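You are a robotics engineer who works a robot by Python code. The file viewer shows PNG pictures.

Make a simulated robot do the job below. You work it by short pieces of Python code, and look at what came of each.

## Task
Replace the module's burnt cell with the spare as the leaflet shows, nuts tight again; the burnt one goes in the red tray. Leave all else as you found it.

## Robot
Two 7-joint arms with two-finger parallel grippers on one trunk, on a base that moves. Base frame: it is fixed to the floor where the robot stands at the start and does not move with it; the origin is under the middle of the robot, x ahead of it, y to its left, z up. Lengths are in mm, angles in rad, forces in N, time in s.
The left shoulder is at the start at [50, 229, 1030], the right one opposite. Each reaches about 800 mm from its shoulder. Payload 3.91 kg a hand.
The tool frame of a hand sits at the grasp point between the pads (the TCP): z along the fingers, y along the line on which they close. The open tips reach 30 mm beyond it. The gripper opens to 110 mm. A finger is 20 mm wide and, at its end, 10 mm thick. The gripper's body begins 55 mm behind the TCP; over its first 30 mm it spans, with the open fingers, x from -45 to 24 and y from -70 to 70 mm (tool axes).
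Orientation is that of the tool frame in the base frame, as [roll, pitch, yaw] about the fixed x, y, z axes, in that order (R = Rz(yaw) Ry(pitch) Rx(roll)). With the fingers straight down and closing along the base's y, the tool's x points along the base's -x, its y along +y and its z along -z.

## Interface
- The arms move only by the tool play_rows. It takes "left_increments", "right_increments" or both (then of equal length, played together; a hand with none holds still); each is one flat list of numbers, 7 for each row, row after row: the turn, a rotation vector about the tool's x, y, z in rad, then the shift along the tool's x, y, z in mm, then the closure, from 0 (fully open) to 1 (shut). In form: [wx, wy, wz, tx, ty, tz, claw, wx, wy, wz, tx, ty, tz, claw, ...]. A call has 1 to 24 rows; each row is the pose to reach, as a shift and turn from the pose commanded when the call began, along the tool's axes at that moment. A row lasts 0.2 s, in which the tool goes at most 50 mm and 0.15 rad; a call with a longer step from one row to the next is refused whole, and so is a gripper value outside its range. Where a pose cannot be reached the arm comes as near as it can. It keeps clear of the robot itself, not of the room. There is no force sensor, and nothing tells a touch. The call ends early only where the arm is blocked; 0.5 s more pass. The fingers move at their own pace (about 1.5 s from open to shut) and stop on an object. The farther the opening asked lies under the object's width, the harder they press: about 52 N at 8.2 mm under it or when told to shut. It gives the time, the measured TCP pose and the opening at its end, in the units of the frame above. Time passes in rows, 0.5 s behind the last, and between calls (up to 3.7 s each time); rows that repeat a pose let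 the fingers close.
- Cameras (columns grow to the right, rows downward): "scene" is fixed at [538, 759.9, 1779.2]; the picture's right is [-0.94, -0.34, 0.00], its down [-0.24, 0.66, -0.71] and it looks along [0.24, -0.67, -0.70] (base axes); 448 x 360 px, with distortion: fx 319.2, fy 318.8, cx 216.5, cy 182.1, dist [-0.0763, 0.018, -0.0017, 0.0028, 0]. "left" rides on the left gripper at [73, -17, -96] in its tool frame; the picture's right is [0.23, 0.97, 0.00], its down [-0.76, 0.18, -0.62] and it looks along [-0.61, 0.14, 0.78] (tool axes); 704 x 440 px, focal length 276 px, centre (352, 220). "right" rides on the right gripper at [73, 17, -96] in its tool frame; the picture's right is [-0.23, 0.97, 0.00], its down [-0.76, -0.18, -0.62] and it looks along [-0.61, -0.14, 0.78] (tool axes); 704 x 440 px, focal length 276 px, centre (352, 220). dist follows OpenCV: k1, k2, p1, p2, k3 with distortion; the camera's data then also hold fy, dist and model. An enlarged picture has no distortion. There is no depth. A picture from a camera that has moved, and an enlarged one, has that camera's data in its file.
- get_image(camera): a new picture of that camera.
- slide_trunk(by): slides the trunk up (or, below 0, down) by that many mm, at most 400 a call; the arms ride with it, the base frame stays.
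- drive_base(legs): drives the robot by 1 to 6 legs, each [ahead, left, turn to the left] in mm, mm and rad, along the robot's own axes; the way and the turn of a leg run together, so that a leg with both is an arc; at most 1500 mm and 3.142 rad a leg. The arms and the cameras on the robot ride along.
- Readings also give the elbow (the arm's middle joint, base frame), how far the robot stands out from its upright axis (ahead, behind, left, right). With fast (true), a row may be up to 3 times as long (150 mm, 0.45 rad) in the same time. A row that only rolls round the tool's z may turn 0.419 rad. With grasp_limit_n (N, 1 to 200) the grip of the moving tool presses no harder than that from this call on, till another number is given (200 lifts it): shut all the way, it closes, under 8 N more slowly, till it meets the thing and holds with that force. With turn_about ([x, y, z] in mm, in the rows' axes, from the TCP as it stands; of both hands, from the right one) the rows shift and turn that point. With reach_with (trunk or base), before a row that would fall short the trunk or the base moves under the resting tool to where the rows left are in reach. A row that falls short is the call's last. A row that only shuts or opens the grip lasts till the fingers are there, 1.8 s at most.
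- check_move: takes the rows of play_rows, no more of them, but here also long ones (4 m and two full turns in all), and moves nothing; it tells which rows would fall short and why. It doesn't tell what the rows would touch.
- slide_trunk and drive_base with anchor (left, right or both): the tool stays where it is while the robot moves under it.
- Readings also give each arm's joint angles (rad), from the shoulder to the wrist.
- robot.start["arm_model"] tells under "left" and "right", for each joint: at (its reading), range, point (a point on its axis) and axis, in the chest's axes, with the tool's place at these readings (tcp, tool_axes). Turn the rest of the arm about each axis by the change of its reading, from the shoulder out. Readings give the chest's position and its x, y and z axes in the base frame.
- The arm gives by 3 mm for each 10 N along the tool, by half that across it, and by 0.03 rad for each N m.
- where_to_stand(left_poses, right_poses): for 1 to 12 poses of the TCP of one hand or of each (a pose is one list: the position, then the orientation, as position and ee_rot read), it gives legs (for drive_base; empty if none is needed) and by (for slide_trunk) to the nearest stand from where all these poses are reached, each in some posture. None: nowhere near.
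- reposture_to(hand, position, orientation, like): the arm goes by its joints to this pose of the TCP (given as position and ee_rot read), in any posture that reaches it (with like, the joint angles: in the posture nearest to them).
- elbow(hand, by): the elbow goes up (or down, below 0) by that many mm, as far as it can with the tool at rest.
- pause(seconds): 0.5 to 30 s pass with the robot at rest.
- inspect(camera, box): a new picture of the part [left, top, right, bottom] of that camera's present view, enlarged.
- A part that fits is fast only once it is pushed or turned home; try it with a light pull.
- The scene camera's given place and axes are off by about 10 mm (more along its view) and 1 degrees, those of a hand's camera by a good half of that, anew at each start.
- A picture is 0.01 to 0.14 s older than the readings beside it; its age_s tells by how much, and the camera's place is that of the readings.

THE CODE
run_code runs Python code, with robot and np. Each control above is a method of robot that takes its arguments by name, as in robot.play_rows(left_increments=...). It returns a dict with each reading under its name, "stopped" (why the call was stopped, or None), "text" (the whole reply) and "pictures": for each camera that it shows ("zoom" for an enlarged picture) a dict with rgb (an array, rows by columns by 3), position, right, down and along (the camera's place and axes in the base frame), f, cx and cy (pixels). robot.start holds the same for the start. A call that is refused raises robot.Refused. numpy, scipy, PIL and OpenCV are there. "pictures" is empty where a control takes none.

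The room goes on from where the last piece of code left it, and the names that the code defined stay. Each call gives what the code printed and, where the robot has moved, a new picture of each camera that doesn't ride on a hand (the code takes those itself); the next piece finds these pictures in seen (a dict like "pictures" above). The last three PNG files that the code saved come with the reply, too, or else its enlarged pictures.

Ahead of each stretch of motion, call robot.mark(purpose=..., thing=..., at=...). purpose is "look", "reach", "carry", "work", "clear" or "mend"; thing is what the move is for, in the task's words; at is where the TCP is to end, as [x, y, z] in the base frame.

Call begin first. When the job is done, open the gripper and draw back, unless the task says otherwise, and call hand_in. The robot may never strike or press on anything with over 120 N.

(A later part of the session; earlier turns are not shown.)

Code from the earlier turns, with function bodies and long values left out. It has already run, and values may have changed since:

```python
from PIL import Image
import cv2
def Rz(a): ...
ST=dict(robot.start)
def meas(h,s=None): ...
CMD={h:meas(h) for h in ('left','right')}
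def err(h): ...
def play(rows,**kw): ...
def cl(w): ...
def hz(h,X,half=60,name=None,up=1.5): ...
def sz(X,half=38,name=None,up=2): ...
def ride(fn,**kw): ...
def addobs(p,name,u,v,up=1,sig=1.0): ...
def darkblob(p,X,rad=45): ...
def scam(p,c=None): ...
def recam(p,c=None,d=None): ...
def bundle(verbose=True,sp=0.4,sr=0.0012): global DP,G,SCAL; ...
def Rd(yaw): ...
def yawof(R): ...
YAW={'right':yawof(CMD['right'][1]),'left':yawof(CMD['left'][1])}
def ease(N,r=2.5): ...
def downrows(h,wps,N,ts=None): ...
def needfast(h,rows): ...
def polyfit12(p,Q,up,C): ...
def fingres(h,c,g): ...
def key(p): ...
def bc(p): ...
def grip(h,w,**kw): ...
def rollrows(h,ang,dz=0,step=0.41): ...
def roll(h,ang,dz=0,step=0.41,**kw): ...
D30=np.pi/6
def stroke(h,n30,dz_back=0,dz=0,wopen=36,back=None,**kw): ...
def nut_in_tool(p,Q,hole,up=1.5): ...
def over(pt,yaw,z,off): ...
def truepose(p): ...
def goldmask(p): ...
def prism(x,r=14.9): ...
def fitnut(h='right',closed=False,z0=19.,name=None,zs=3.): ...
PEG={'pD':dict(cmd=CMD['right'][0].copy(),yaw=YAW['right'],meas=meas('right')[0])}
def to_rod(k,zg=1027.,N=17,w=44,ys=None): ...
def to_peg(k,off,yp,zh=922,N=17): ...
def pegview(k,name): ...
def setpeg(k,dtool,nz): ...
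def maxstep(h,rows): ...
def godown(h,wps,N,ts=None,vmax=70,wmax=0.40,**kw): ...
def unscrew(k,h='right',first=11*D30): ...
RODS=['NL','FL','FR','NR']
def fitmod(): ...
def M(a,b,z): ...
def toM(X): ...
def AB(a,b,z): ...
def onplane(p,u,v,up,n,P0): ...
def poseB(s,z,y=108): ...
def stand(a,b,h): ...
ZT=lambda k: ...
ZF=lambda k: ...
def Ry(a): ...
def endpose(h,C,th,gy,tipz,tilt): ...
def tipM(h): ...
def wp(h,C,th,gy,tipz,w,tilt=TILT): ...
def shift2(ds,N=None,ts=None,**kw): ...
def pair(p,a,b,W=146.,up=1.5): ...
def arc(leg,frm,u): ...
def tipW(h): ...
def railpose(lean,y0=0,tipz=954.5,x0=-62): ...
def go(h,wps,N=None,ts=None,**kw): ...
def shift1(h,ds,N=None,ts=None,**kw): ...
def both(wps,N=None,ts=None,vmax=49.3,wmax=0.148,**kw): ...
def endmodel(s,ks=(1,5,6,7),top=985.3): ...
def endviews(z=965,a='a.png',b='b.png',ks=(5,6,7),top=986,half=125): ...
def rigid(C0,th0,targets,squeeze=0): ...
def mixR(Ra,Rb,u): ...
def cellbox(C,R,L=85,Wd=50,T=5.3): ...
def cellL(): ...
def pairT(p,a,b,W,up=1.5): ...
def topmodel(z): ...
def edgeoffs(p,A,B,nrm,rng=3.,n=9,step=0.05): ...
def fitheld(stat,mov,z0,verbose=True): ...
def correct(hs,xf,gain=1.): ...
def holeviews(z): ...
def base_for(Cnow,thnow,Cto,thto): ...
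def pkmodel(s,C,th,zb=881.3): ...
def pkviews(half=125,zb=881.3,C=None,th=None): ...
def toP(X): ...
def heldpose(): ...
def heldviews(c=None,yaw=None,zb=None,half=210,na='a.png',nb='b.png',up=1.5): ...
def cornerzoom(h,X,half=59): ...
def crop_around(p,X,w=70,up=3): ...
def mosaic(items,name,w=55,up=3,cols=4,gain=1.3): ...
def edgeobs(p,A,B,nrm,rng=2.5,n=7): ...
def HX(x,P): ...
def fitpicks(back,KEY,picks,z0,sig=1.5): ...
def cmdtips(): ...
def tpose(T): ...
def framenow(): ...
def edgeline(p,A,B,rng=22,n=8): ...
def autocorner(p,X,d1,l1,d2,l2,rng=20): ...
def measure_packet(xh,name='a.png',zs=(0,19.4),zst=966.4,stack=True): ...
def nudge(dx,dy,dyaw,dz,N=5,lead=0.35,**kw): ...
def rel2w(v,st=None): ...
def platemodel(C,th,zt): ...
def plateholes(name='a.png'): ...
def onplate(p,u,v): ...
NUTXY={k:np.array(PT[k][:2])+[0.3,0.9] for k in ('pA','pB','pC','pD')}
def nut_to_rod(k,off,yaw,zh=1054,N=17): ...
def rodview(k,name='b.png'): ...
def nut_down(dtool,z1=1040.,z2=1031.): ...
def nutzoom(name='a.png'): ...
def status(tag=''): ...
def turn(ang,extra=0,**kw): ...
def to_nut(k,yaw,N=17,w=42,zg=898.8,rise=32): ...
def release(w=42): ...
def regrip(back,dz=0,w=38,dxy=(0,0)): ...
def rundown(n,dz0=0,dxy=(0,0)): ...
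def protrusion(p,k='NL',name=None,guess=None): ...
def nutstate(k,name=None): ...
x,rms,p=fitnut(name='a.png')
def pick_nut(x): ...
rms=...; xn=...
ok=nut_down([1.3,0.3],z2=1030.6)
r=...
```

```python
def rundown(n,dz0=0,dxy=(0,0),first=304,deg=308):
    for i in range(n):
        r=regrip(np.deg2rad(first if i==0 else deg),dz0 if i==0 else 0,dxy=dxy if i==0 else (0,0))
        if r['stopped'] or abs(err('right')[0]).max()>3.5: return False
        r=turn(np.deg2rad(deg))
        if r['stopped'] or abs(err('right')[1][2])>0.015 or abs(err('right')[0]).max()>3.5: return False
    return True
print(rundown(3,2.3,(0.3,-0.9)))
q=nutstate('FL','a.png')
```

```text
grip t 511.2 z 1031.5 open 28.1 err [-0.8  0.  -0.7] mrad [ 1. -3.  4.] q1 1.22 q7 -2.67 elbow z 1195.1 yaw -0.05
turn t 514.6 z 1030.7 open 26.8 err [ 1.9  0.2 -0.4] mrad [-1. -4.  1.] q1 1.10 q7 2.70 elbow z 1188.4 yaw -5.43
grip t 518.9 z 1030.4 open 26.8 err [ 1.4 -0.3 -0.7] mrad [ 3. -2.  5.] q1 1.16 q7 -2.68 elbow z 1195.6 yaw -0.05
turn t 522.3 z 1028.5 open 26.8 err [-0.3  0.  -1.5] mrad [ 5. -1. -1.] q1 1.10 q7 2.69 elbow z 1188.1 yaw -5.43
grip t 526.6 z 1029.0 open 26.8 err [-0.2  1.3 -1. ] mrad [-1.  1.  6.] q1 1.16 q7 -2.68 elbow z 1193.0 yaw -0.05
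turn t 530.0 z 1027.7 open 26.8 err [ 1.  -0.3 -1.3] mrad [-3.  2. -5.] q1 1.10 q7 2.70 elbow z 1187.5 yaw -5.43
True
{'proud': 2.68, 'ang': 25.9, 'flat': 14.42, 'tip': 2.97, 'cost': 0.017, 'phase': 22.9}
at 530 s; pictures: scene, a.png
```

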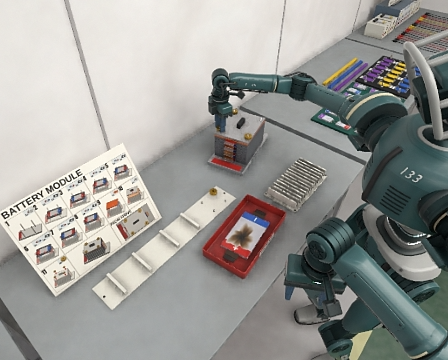

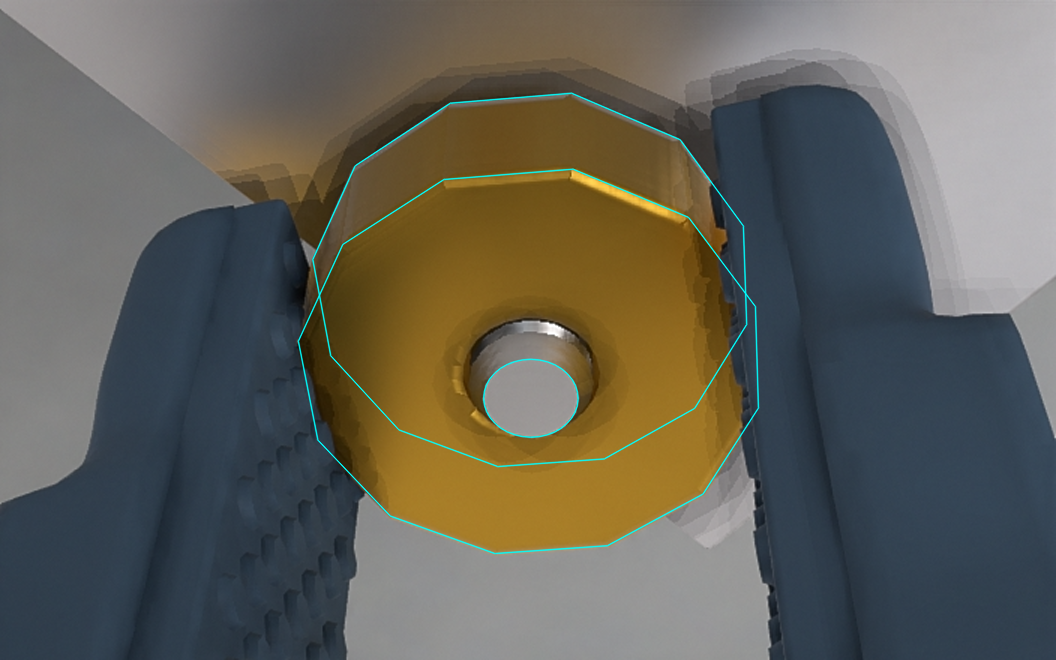

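```python
r=regrip(np.deg2rad(300),0); q0=nutstate('FL')
r=turn(np.deg2rad(278)); q1=nutstate('FL','a.png')
if not r['stopped']:
    r=turn(np.deg2rad(17),extra=0.06); q2=nutstate('FL','b.png')
```

```text
grip t 534.1 z 1028.8 open 28.6 err [-1.3 -0.1 -0.2] mrad [ 3. -2.  6.] q1 1.21 q7 -2.54 elbow z 1191.5 yaw -0.19
{'proud': 2.68, 'ang': 26.9, 'flat': 14.71, 'tip': 3.01, 'cost': 0.083, 'phase': 22.6}
turn t 537.4 z 1027.7 open 28.4 err [ 1.5 -0.2 -0.3] mrad [-3. -3. 12.] q1 1.14 q7 2.30 elbow z 1185.5 yaw -5.04
{'proud': 3.63, 'ang': 17.0, 'flat': 14.65, 'tip': 3.01, 'cost': 0.044, 'phase': 24.8}
turn t 538.1 z 1027.7 open 28.4 err [ 1.2  0.  -0.3] mrad [-6. -1. 17.] q1 1.13 q7 2.59 elbow z 1184.8 yaw -5.34
{'proud': 3.76, 'ang': 1.0, 'flat': 14.62, 'tip': 3.0, 'cost': 0.027, 'phase': 24.1}
at 538 s; pictures: scene, a.png, b.png
```

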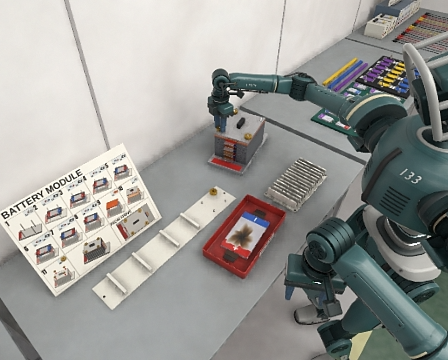

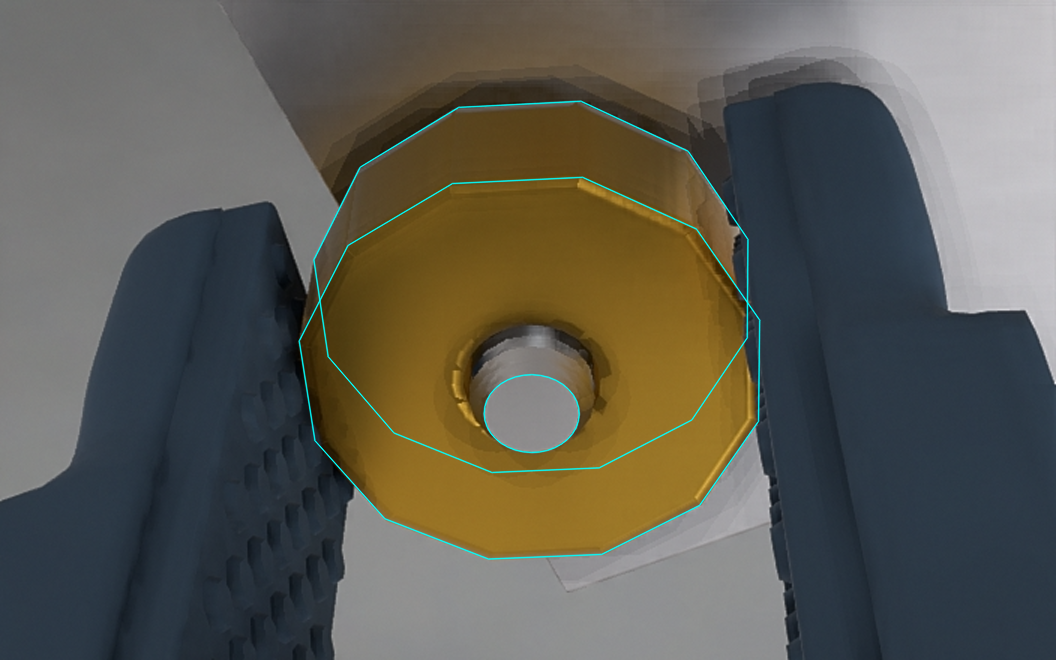

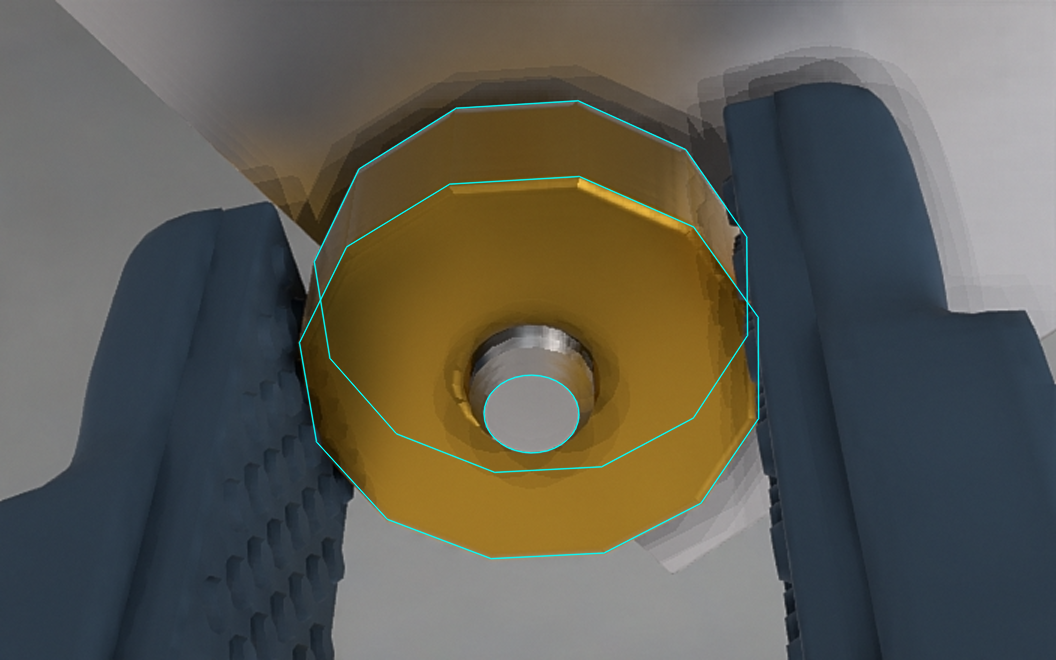

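```python
robot.mark(purpose='clear',thing='third nut',at=[897.8,-266.0,1060.0])
release(); q=nutstate('FL')
robot.mark(purpose='reach',thing='fourth nut',at=[float(NUTXY['pB'][0]),float(NUTXY['pB'][1]),898.5])
r=to_nut('pB',PEG['pB']['yaw']+4*D30,zg=899.3); print(r['stopped']); status()
x,rms,p=fitnut(name='a.png'); print(x,rms,np.rad2deg(x[3])%30)
```

```text
{'proud': 3.7, 'ang': 0.6, 'flat': 14.62, 'tip': 3.01, 'cost': 0.019, 'phase': 23.6}
None
 t 544.4 z 898.1 open 42.4 err [ 0.6 -0.7 -1.2] mrad [-2. -6.  3.] q1 1.07 q7 -1.97 elbow z 1132.5 yaw -0.21
[-0.3 -1.1 19.7  0.1] 1.279602943544733 7.386158586060275
at 544 s; pictures: scene, a.png
```

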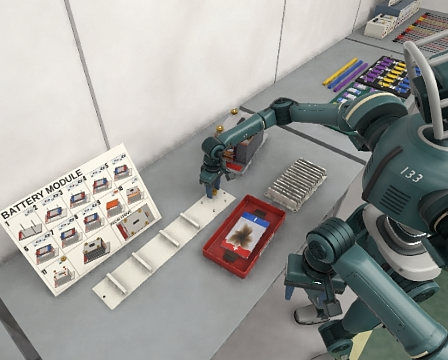

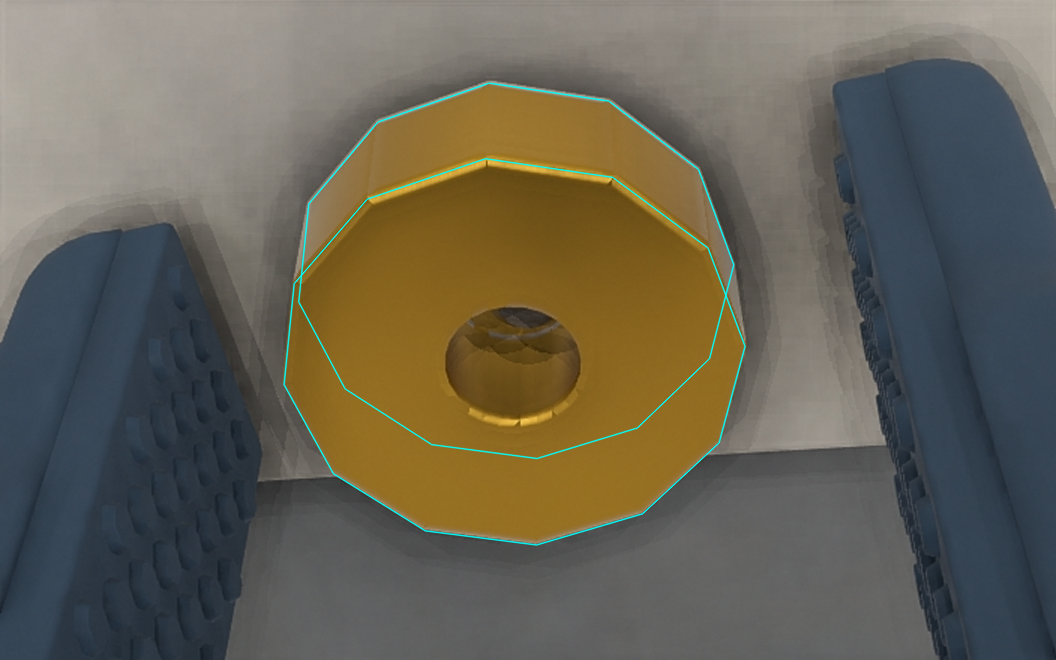

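```python
xn=pick_nut(x)
if 26<ST['right_opening']<31.5:
    robot.mark(purpose='carry',thing='fourth nut',at=[758.2,-390.3,1033.0])
    r=nut_to_rod('NR',xn,-0.21); print(r['stopped']); status()
    xn,rms,p=fitnut(closed=True); print('held',xn[:3],np.rad2deg(xn[3])%30,rms)
    pv=rodview('NR','a.png'); print(meas('right')[1].T@err('right')[0])
```

```text
pick t 545.7 z 898.9 open 28.6 err [ 0.9 -1.6  0.1] mrad [-3.  1.  1.] q1 1.07 q7 -1.97 elbow z 1132.5 yaw -0.21
held [ 0.3  0.1 19. ] 7.354558824842078 0.7788961509671036
None
 t 549.9 z 1053.6 open 28.6 err [-1.1 -2.2 -0.4] mrad [-3. -0. -2.] q1 1.18 q7 -2.62 elbow z 1261.0 yaw -0.21
held [ 0.   0.  19.3] 6.952849664680505 1.1508144073508975
rod in tool by readings [-0.3  2.6 42.1]
[ 0.6 -2.4  0.4]
at 550 s; pictures: scene, a.png
```

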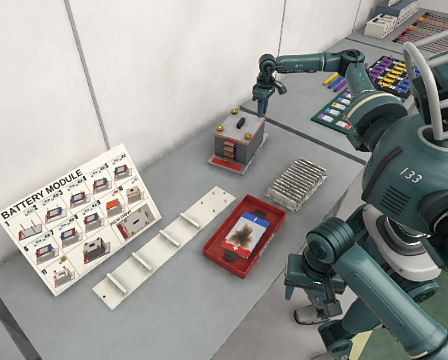

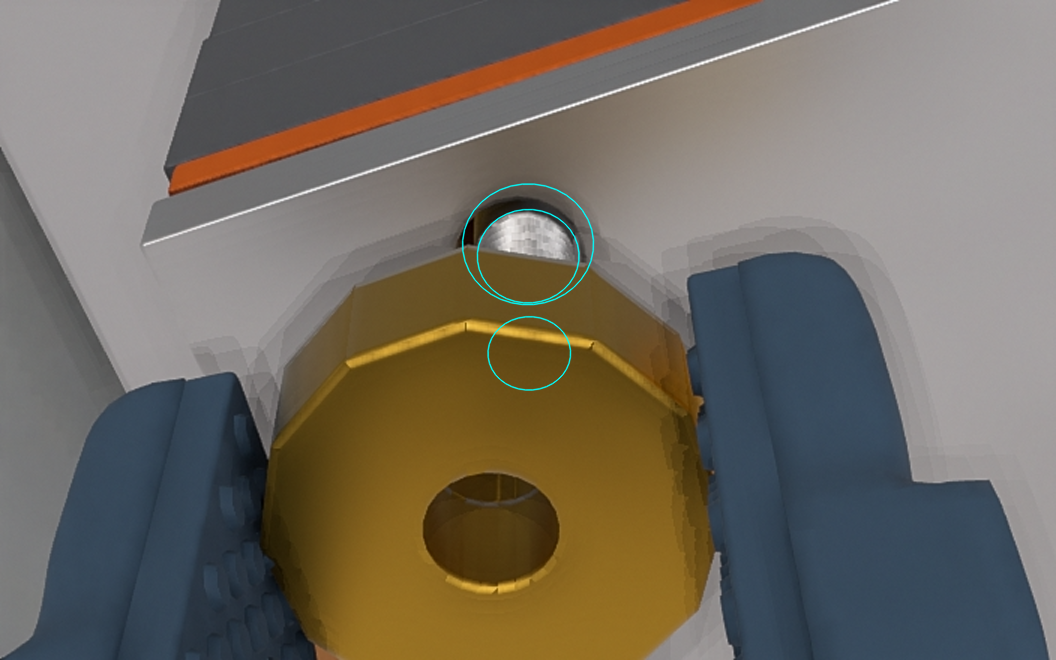

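```python
robot.mark(purpose='carry',thing='fourth nut',at=[758.2,-390.3,1033.0])
ok=nut_down([0.0,1.0],z2=1030.8); print(ok); status()
q=nutstate('NR','a.png')
if ok and ST['right_position'][2]<1035 and q['proud']>-2.2:
    robot.mark(purpose='work',thing='fourth nut',at=[758.2,-390.3,1028.0])
    r=turn(10*D30,extra=0.3 if err('right')[0][2]>1.2 else -0.7); print(r['stopped'])
    q=nutstate('NR','b.png')
```

```text
right [ 758.2 -389.8 1039.2] [-3.139, 0.001, 2.93] open 28.6 err [-0.4 -0.6 -0.8] mrad [-2.7 -0.4 -1.6] q [1.17, 1.87, -1.29, 1.68, -1.47, 1.46, -2.61]
t 551.1 base [230.8, 11.6, 0.497] chest [228.6, 9.2, 1227.0]
right [ 758.8 -389.9 1032.2] [-3.137, 0.003, 2.928] open 28.6 err [ 0.2 -0.7  1.4] mrad [-5.1 -2.  -3.6] q [1.16, 1.87, -1.3, 1.68, -1.47, 1.43, -2.61]
t 552.1 base [230.8, 11.6, 0.497] chest [227.3, 10.0, 1227.2]
True
 t 552.1 z 1032.2 open 28.6 err [ 0.2 -0.7  1.4] mrad [-5. -2. -4.] q1 1.16 q7 -2.61 elbow z 1262.9 yaw -0.21
{'proud': -1.56, 'ang': 10.1, 'flat': 14.39, 'tip': 2.97, 'cost': 0.075, 'phase': 7.7}
turn t 555.2 z 1031.5 open 28.6 err [-0.8 -0.5  1.4] mrad [-3. -2.  5.] q1 1.05 q7 2.62 elbow z 1270.6 yaw -5.45
None
{'proud': -0.57, 'ang': 10.3, 'flat': 14.42, 'tip': 2.99, 'cost': 0.127, 'phase': 8.0}
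at 555 s; pictures: scene, a.png, b.png
```

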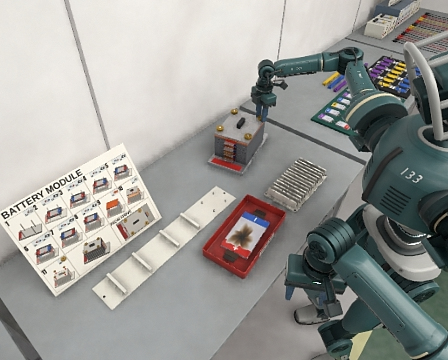

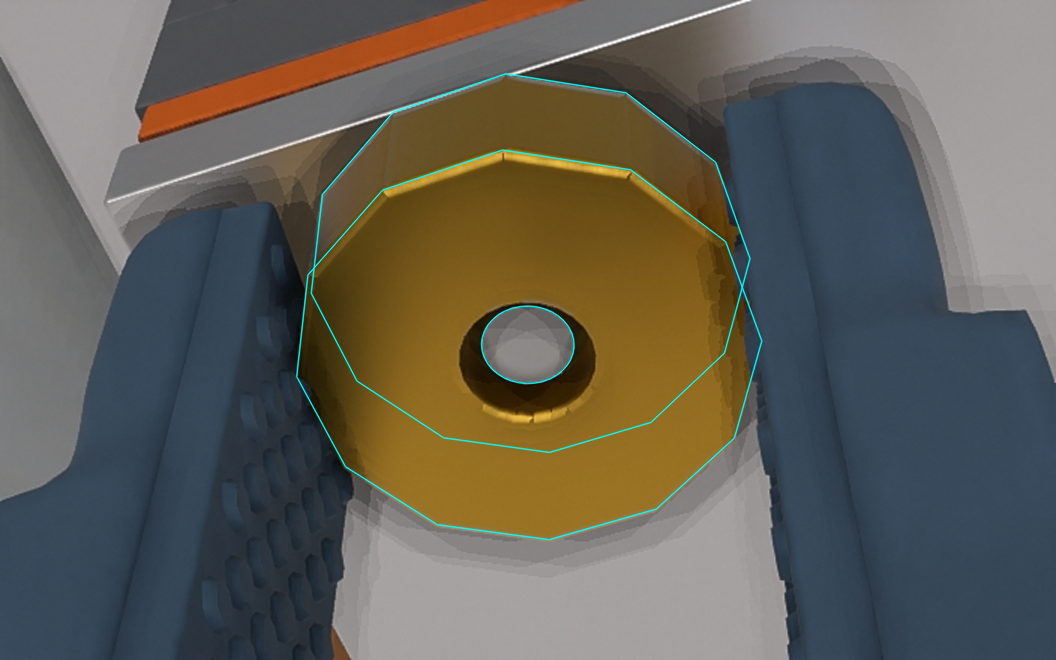

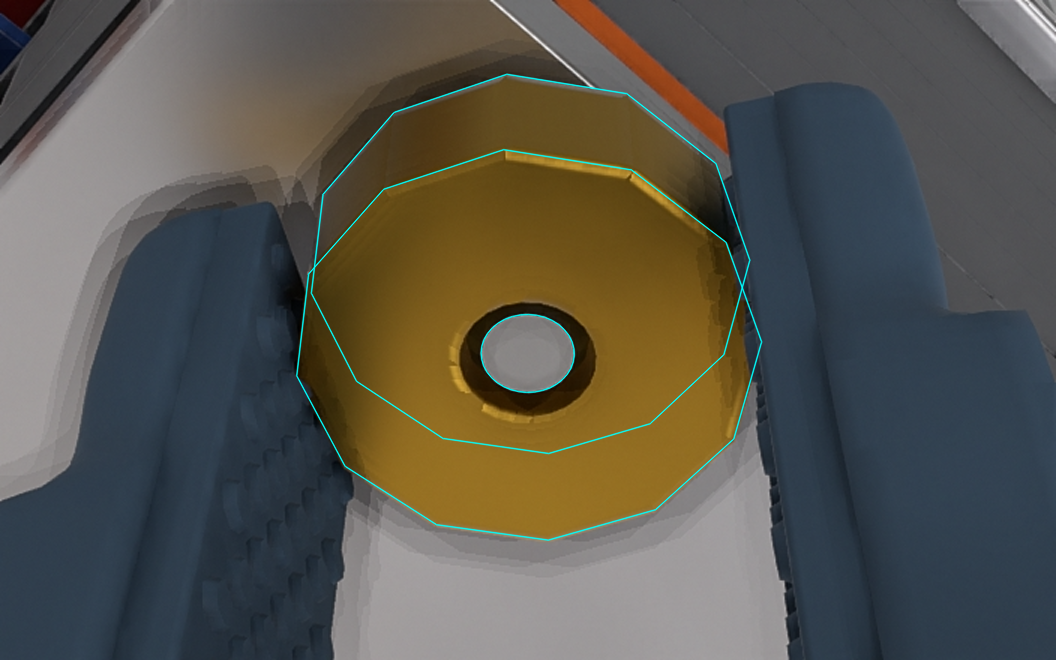

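```python
print(rundown(3,1.8,(0.0,-0.4),first=300,deg=300))
q=nutstate('NR','a.png')
```

```text
grip t 558.9 z 1030.7 open 28.6 err [ 0.1 -0.1 -1.2] mrad [ 3. -4.  2.] q1 1.16 q7 -2.62 elbow z 1260.5 yaw -0.21
turn t 562.1 z 1030.0 open 26.9 err [-1.4 -1.4 -0.8] mrad [ 0.  0. -2.] q1 1.05 q7 2.62 elbow z 1274.9 yaw -5.45
grip t 566.4 z 1029.5 open 28.3 err [-0.2 -0.5 -1.3] mrad [-2. -5.  3.] q1 1.18 q7 -2.62 elbow z 1260.2 yaw -0.21
turn t 569.5 z 1028.5 open 28.3 err [-0.7  0.7 -1.3] mrad [ 5. -2. -1.] q1 1.05 q7 2.62 elbow z 1271.2 yaw -5.45
grip t 573.8 z 1028.6 open 28.7 err [ 0.5 -0.7 -1.2] mrad [ 3. -4.  6.] q1 1.17 q7 -2.62 elbow z 1260.2 yaw -0.21
turn t 576.9 z 1027.8 open 28.6 err [ 0.5 -0.9 -0.9] mrad [ 5. -1.  0.] q1 1.10 q7 2.62 elbow z 1272.4 yaw -5.45
True
{'proud': 2.53, 'ang': 23.6, 'flat': 14.45, 'tip': 2.98, 'cost': 0.104, 'phase': 24.4}
at 577 s; pictures: scene, a.png
```

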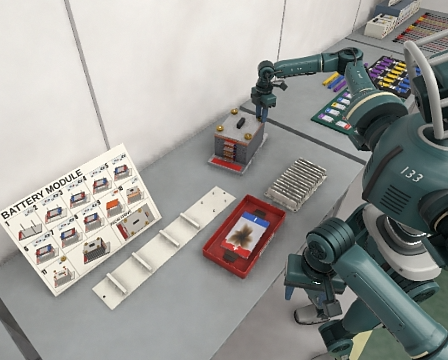

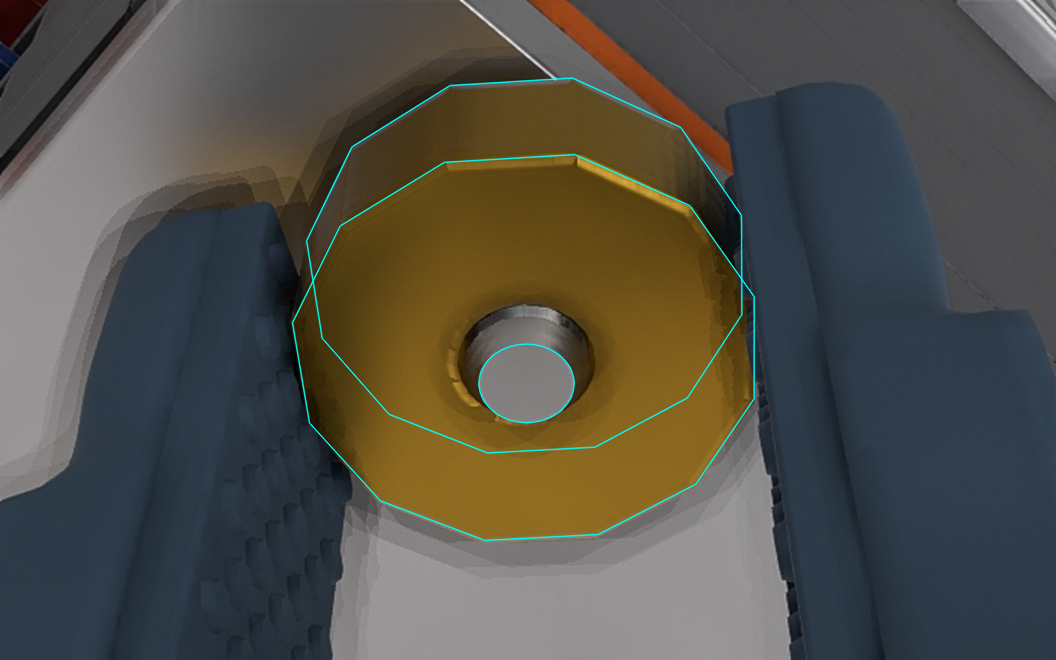

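```python
r=regrip(np.deg2rad(299),0.3); q0=nutstate('NR')
r=turn(np.deg2rad(290)); q1=nutstate('NR','a.png')
if not r['stopped']:
    r=turn(np.deg2rad(15),extra=0.05); q2=nutstate('NR','b.png')
```

```text
grip t 580.6 z 1028.3 open 27.0 err [ 0.   0.1 -0.7] mrad [2. 2. 7.] q1 1.15 q7 -2.60 elbow z 1264.5 yaw -0.23
{'proud': 2.18, 'ang': 24.5, 'flat': 14.33, 'tip': 2.98, 'cost': 0.121, 'phase': 22.9}
turn t 583.8 z 1027.6 open 26.9 err [-0.7 -1.6 -0.4] mrad [0. 2. 8.] q1 1.10 q7 2.45 elbow z 1267.7 yaw -5.29
{'proud': 2.56, 'ang': 5.9, 'flat': 14.3, 'tip': 3.47, 'cost': 0.088, 'phase': 21.5}
turn t 584.6 z 1027.5 open 26.9 err [-0.7 -1.7 -0.5] mrad [-0.  3. 18.] q1 1.08 q7 2.70 elbow z 1268.5 yaw -5.55
{'proud': 3.41, 'ang': 21.4, 'flat': 14.55, 'tip': 2.98, 'cost': 0.127, 'phase': 21.6}
at 585 s; pictures: scene, a.png, b.png
```

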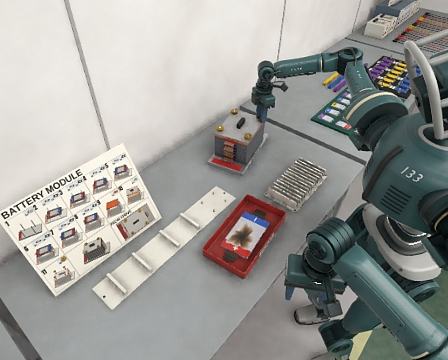

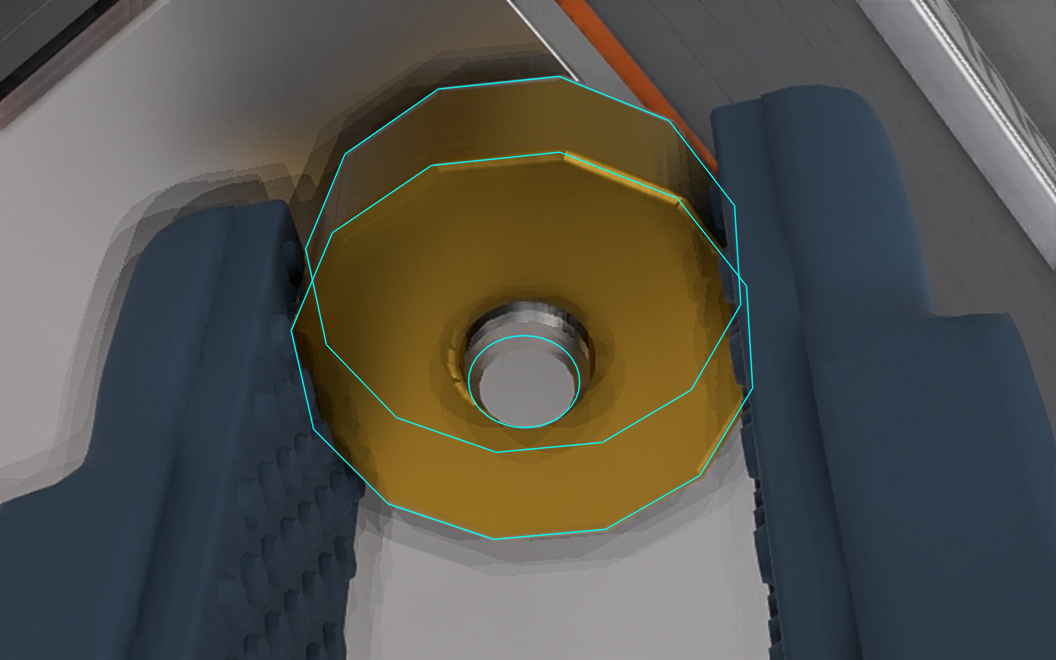

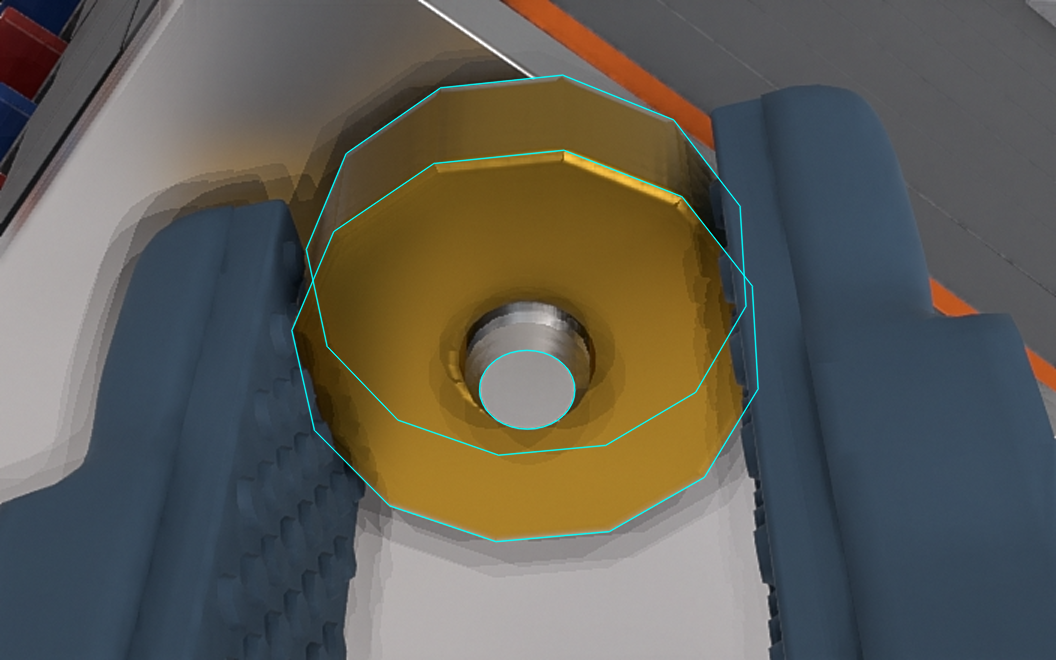

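```python
r=regrip(np.deg2rad(91),0); q0=nutstate('NR')
def snug(k,q0,step=14,n=5):
    for i in range(n):
        y0=ST['right_ee_rot'][2]; r=turn(np.deg2rad(step)); q=nutstate(k,'a.png')
        moved=(q0['ang']-q['ang']+8)%30-8; print('   nut turned %.1f of %d'%(moved,step)); q0=q
        if r['stopped'] or moved<0.5*step or abs(err('right')[1][2])>0.035: break
    return q
q=snug('NR',q0,n=3)
```

```text
grip t 587.3 z 1027.4 open 26.9 err [-0.6 -1.9 -0.6] mrad [-2.  0.  3.] q1 1.06 q7 1.13 elbow z 1269.9 yaw -3.96
{'proud': 3.94, 'ang': 21.0, 'flat': 14.31, 'tip': 2.98, 'cost': 0.099, 'phase': 22.1}
turn t 588.2 z 1027.3 open 26.9 err [-0.7 -1.9 -0.7] mrad [-4.  2. 17.] q1 1.07 q7 1.36 elbow z 1265.4 yaw -4.21
{'proud': 3.49, 'ang': 8.3, 'flat': 14.53, 'tip': 2.98, 'cost': 0.127, 'phase': 21.7}
   nut turned 12.7 of 14
turn t 588.9 z 1027.3 open 27.0 err [-0.7 -2.  -0.6] mrad [ 2.  2. 18.] q1 1.05 q7 1.60 elbow z 1270.2 yaw -4.45
{'proud': 3.49, 'ang': 24.3, 'flat': 14.54, 'tip': 2.98, 'cost': 0.084, 'phase': 21.7}
   nut turned 14.0 of 14
turn t 589.6 z 1027.3 open 27.0 err [ 0.3 -0.7 -0.6] mrad [ 4.  2. 18.] q1 1.03 q7 1.84 elbow z 1271.1 yaw -4.70
{'proud': 3.54, 'ang': 10.1, 'flat': 14.56, 'tip': 2.99, 'cost': 0.064, 'phase': 21.9}
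   nut turned 14.2 of 14
at 590 s; pictures: scene, a.png
```

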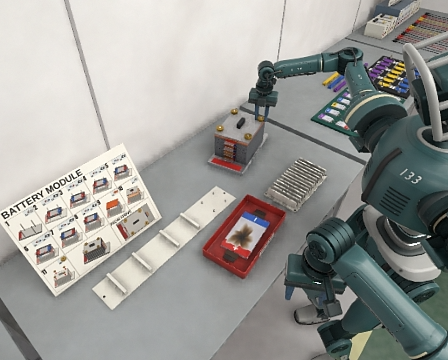

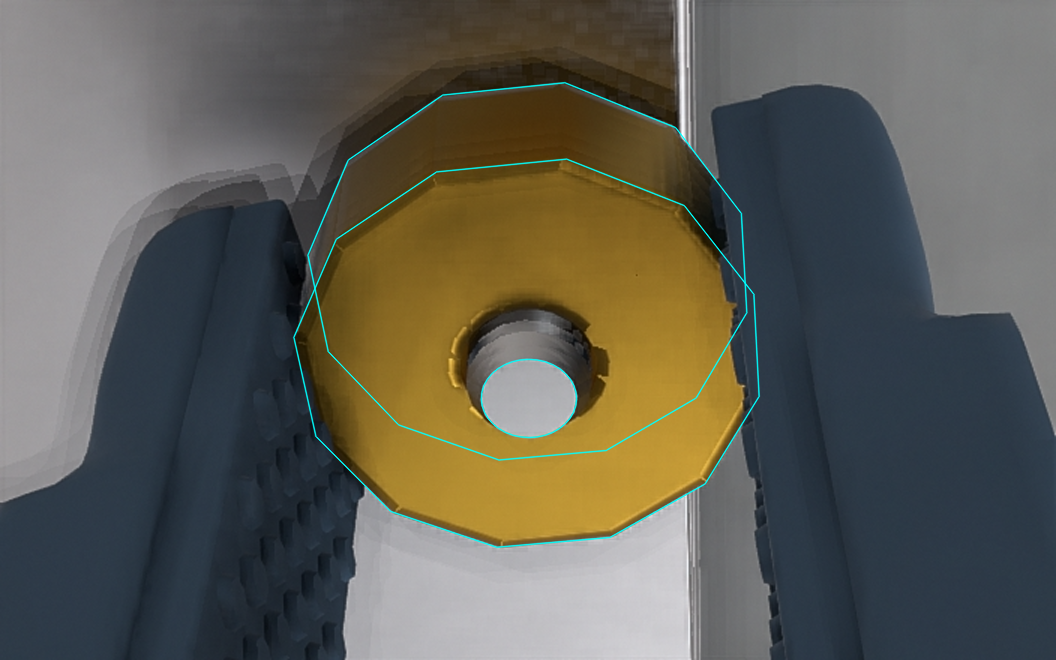

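```python
q=snug('NR',q,step=16,n=3)
```

```text
turn t 590.4 z 1027.3 open 26.8 err [ 0.3 -0.6 -0.5] mrad [-2.  2. 23.] q1 1.09 q7 2.12 elbow z 1267.7 yaw -4.97
{'proud': 3.65, 'ang': 25.3, 'flat': 14.55, 'tip': 2.99, 'cost': 0.073, 'phase': 21.0}
   nut turned 14.8 of 16
turn t 591.1 z 1027.2 open 26.8 err [ 0.2 -0.6 -0.6] mrad [-2.  4. 27.] q1 1.07 q7 2.40 elbow z 1271.9 yaw -5.25
{'proud': 3.76, 'ang': 10.7, 'flat': 14.5, 'tip': 2.98, 'cost': 0.068, 'phase': 19.8}
   nut turned 14.6 of 16
turn t 591.8 z 1027.2 open 27.2 err [ 0.2 -0.4 -0.5] mrad [ 0.  2. 24.] q1 1.04 q7 2.68 elbow z 1272.4 yaw -5.53
{'proud': 3.73, 'ang': 23.9, 'flat': 14.54, 'tip': 2.99, 'cost': 0.163, 'phase': 20.4}
   nut turned 16.8 of 16
at 592 s; pictures: scene, a.png
```

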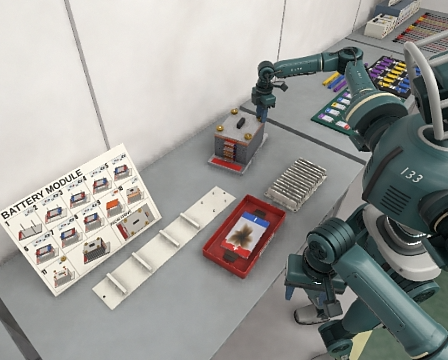

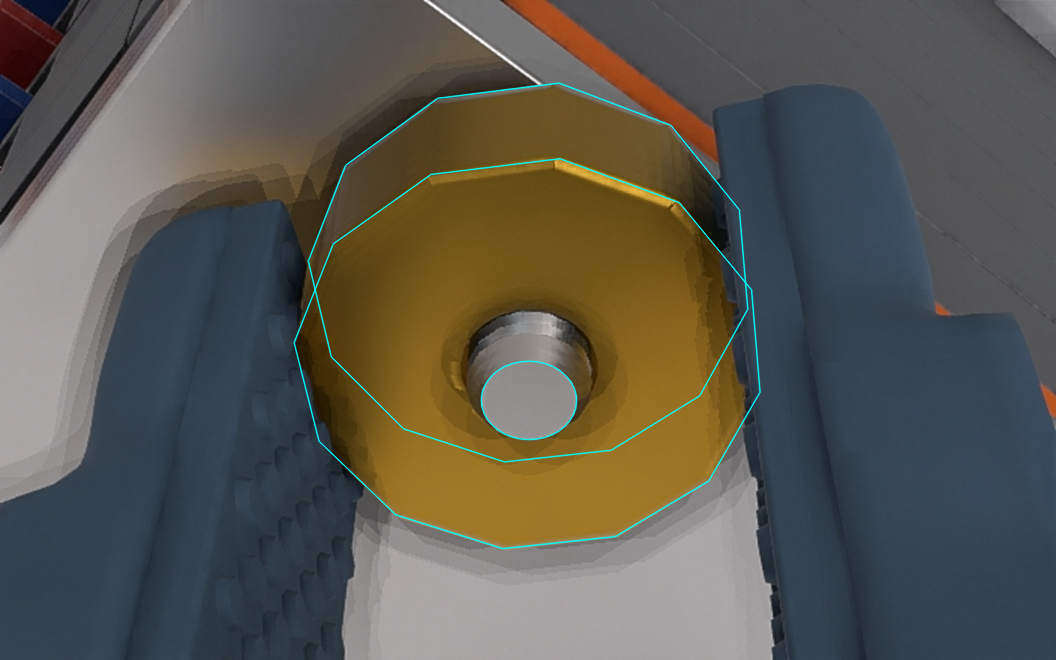

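```python
def hop(k,yaw,xy,zg=1028.3,top=1056,N=11,w=42):
    p0=CMD['right'][0]; y=YAW['right']; dy=yaw-y; T=np.r_[xy,zg]; d=(T-p0)*[1,1,0]
    wps=[(p0+[0,0,20],y+0.12*dy,w),(np.r_[(p0+0.5*d)[:2],top+4],y+0.55*dy,w),(np.r_[xy,1048],y+0.95*dy,w),(T,yaw,w)]
    return godown('right',wps,N,[1.6,np.linalg.norm(d)/70+0.8,np.linalg.norm(d)/70+0.8,1.8],vmax=49,wmax=0.25)
robot.mark(purpose='clear',thing='fourth nut',at=[758.2,-390.3,1050.0])
release(); q=nutstate('NR')
robot.mark(purpose='reach',thing='second nut',at=[880.6,-404.8,1028.0])
r=hop('FR',np.deg2rad(8.9-240),np.array([880.6,-404.8]),zg=1029); print(r['stopped']); status()
q0=nutstate('FR','a.png')
X,R=meas('right'); x,rms,p=fitnut(); print(x,rms)
```

```text
{'proud': 3.75, 'ang': 25.5, 'flat': 14.73, 'tip': 3.01, 'cost': 0.148, 'phase': 17.4}
None
 t 595.5 z 1026.6 open 42.3 err [-1.1 -1.4 -2.4] mrad [ 3.  2. -1.] q1 1.09 q7 0.96 elbow z 1207.0 yaw -4.03
{'proud': 3.25, 'ang': 16.2, 'flat': 14.31, 'tip': 2.94, 'cost': 0.089, 'phase': 22.6}
[ 0.5 -1.2 19.9  0.4] 1.9256120104869399
at 595 s; pictures: scene, a.png
```

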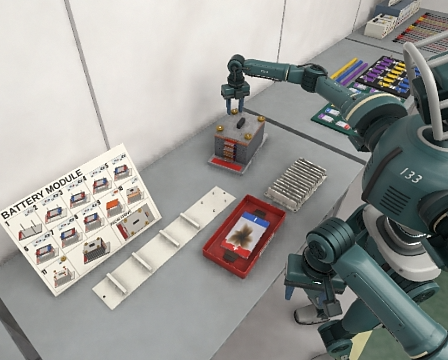

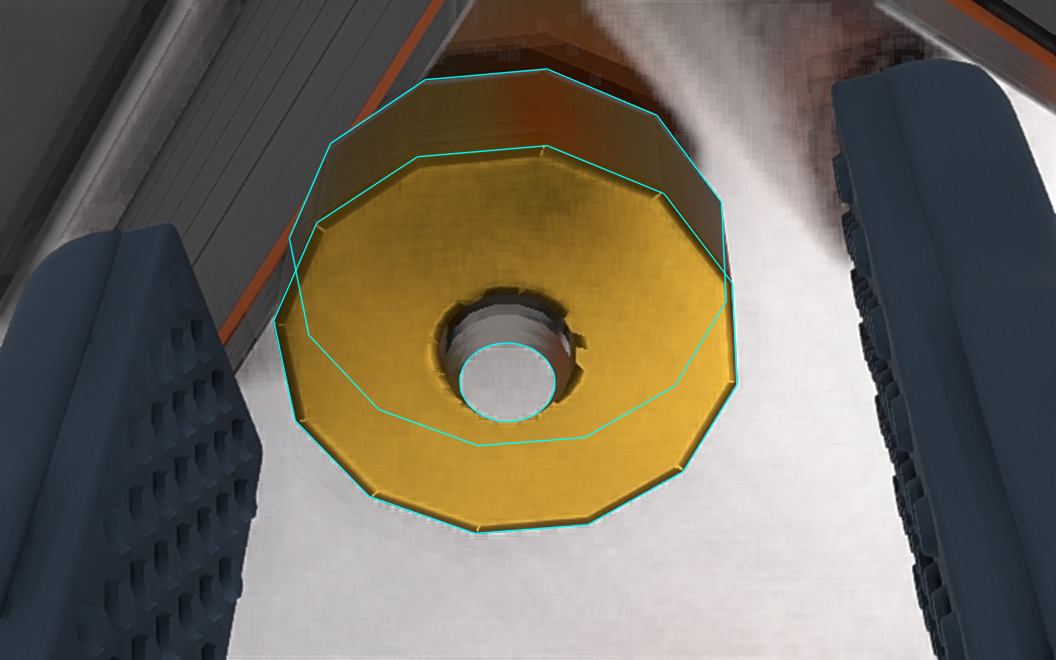

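```python
robot.mark(purpose='work',thing='second nut',at=[880.6,-404.8,1027.5])
r=grip('right',0); status('grip'); q0=nutstate('FR')
r=turn(np.deg2rad(50)); q1=nutstate('FR','a.png')
if not r['stopped'] and abs(q1['phase']-q0['phase'])<5:
    r=turn(np.deg2rad(35)); q2=nutstate('FR','b.png')
```

```text
grip t 596.2 z 1027.2 open 26.9 err [-0.2 -0.3 -1.8] mrad [ 3.  0. -1.] q1 1.09 q7 0.96 elbow z 1207.0 yaw -4.03
{'proud': 3.36, 'ang': 16.3, 'flat': 14.53, 'tip': 2.98, 'cost': 0.093, 'phase': 22.5}
turn t 597.9 z 1027.4 open 28.6 err [-0.1 -0.8 -1.4] mrad [-1.  1. 15.] q1 1.07 q7 1.82 elbow z 1207.4 yaw -4.91
{'proud': 3.53, 'ang': 14.6, 'flat': 14.53, 'tip': 2.98, 'cost': 0.016, 'phase': 5.1}
at 598 s; pictures: scene, a.png
```

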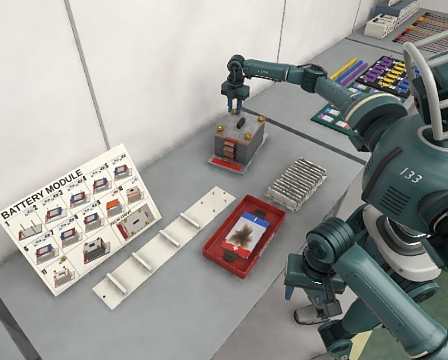

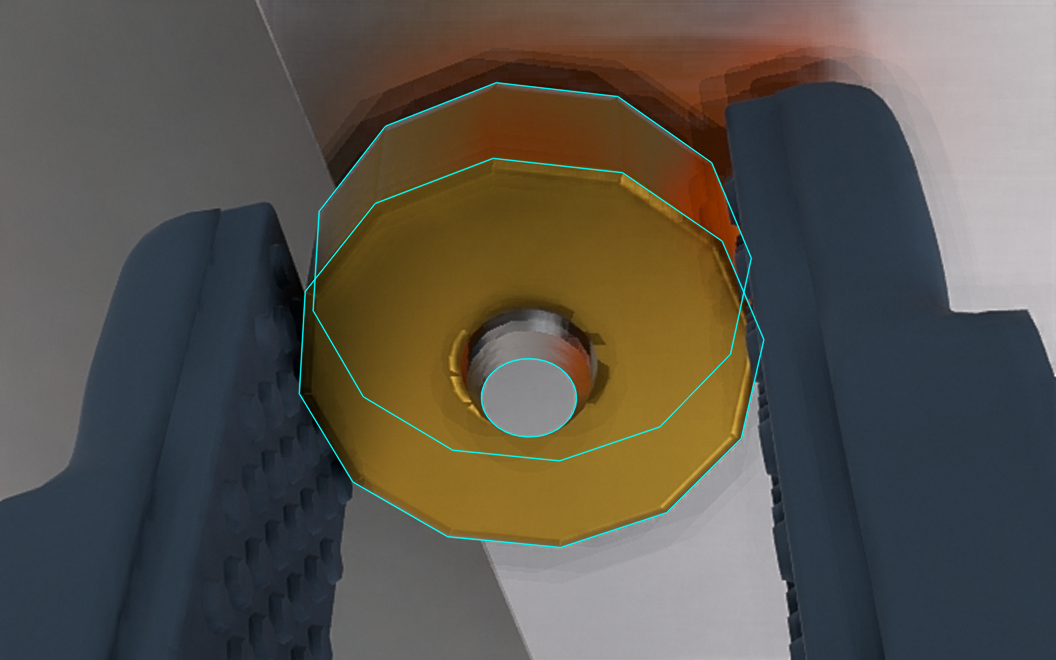

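```python
r=turn(np.deg2rad(22)); q2=nutstate('FR')
r=turn(np.deg2rad(20)); q3=nutstate('FR','a.png')
```

```text
turn t 598.8 z 1027.9 open 27.0 err [ 0.3 -1.3 -0.8] mrad [ 0.  0. -4.] q1 1.06 q7 2.22 elbow z 1205.0 yaw -5.29
{'proud': 2.77, 'ang': 20.5, 'flat': 14.4, 'tip': 3.45, 'cost': 0.171, 'phase': 6.1}
turn t 599.5 z 1028.1 open 28.4 err [ 0.8 -0.8 -0.6] mrad [ 0. -1. 19.] q1 1.14 q7 2.55 elbow z 1210.9 yaw -5.64
{'proud': 3.44, 'ang': 14.2, 'flat': 14.48, 'tip': 2.97, 'cost': 0.05, 'phase': 23.8}
at 600 s; pictures: scene, a.png
```

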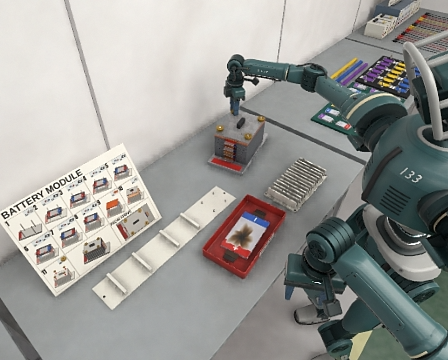

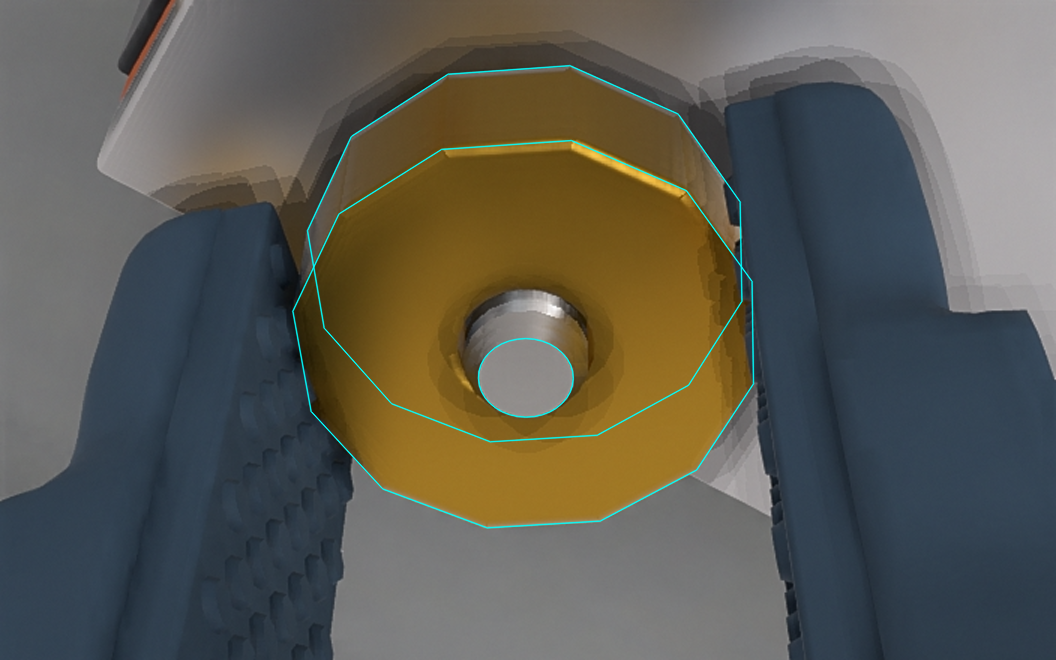

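```python
for nm_ in ('V0','V1','V2','V3'):
    v=globals()[nm_]
    print(nm_,[(k,round(w['f']),np.round(w['position']).tolist()) for k,w in v.items() if isinstance(w,dict) and 'rgb' in w])
tiles=[]
for nm_ in ('V1','V2','V3'):
    v=globals()[nm_]
    for k in RODS:
        if k in v and isinstance(v[k],dict):
            p=v[k]
            try: q=protrusion(p,k); print(nm_,k,{a:float(b) for a,b in q.items()})
            except Exception as e: print(nm_,k,e)
            tiles.append(cv2.putText(p['rgb'].copy(),nm_+k,(10,30),0,1,(255,0,0),2))
while len(tiles)%2: tiles.append(np.zeros_like(tiles[0]))
Image.fromarray(np.vstack([np.hstack(tiles[i:i+2]) for i in range(0,len(tiles),2)])).save('a.png')
```

```text
V0 [(('left', 'board'), 1646, [384.0, 7.0, 1238.0]), (('left', 'rackNL'), 1645, [384.0, 7.0, 1238.0]), (('left', 'rackFL'), 1646, [384.0, 7.0, 1238.0]), (('right', 'board'), 1646, [233.0, -268.0, 1272.0]), (('right', 'rackNR'), 1646, [233.0, -268.0, 1272.0]), (('right', 'rackFR'), 1646, [233.0, -268.0, 1272.0])]
V1 [('mod', 1022, [563.0, -112.0, 1456.0]), ('board', 1646, [563.0, -112.0, 1456.0]), ('rackFL', 1645, [563.0, -112.0, 1456.0]), ('Lboard', 1645, [560.0, 201.0, 1423.0])]
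V2 [('NL', 1646, [838.0, -213.0, 1220.0]), ('FR', 1646, [838.0, -213.0, 1220.0]), ('rackFL', 1646, [838.0, -213.0, 1220.0]), ('rackNL', 1645, [838.0, -213.0, 1220.0]), ('rackFR', 1646, [838.0, -213.0, 1220.0]), ('h', 1646, [838.0, -213.0, 1220.0])]
V3 [('full', 276, [734.0, -310.0, 1122.0]), ('NL', 1214, [734.0, -310.0, 1122.0]), ('FL', 1645, [734.0, -310.0, 1122.0]), ('rackFL', 1645, [734.0, -310.0, 1122.0]), ('pB', 1646, [734.0, -310.0, 1122.0])]
V2 NL {'proud': 3.45, 'ang': 23.1, 'flat': 14.68, 'tip': 3.01, 'cost': 0.056}
V2 FR {'proud': 3.54, 'ang': 22.6, 'flat': 14.5, 'tip': 2.99, 'cost': 0.016}
V3 NL {'proud': 3.41, 'ang': 23.2, 'flat': 14.62, 'tip': 3.0, 'cost': 0.044}
V3 FL {'proud': 3.51, 'ang': 22.5, 'flat': 14.46, 'tip': 3.0, 'cost': 0.023}
at 600 s; pictures: a.png
```

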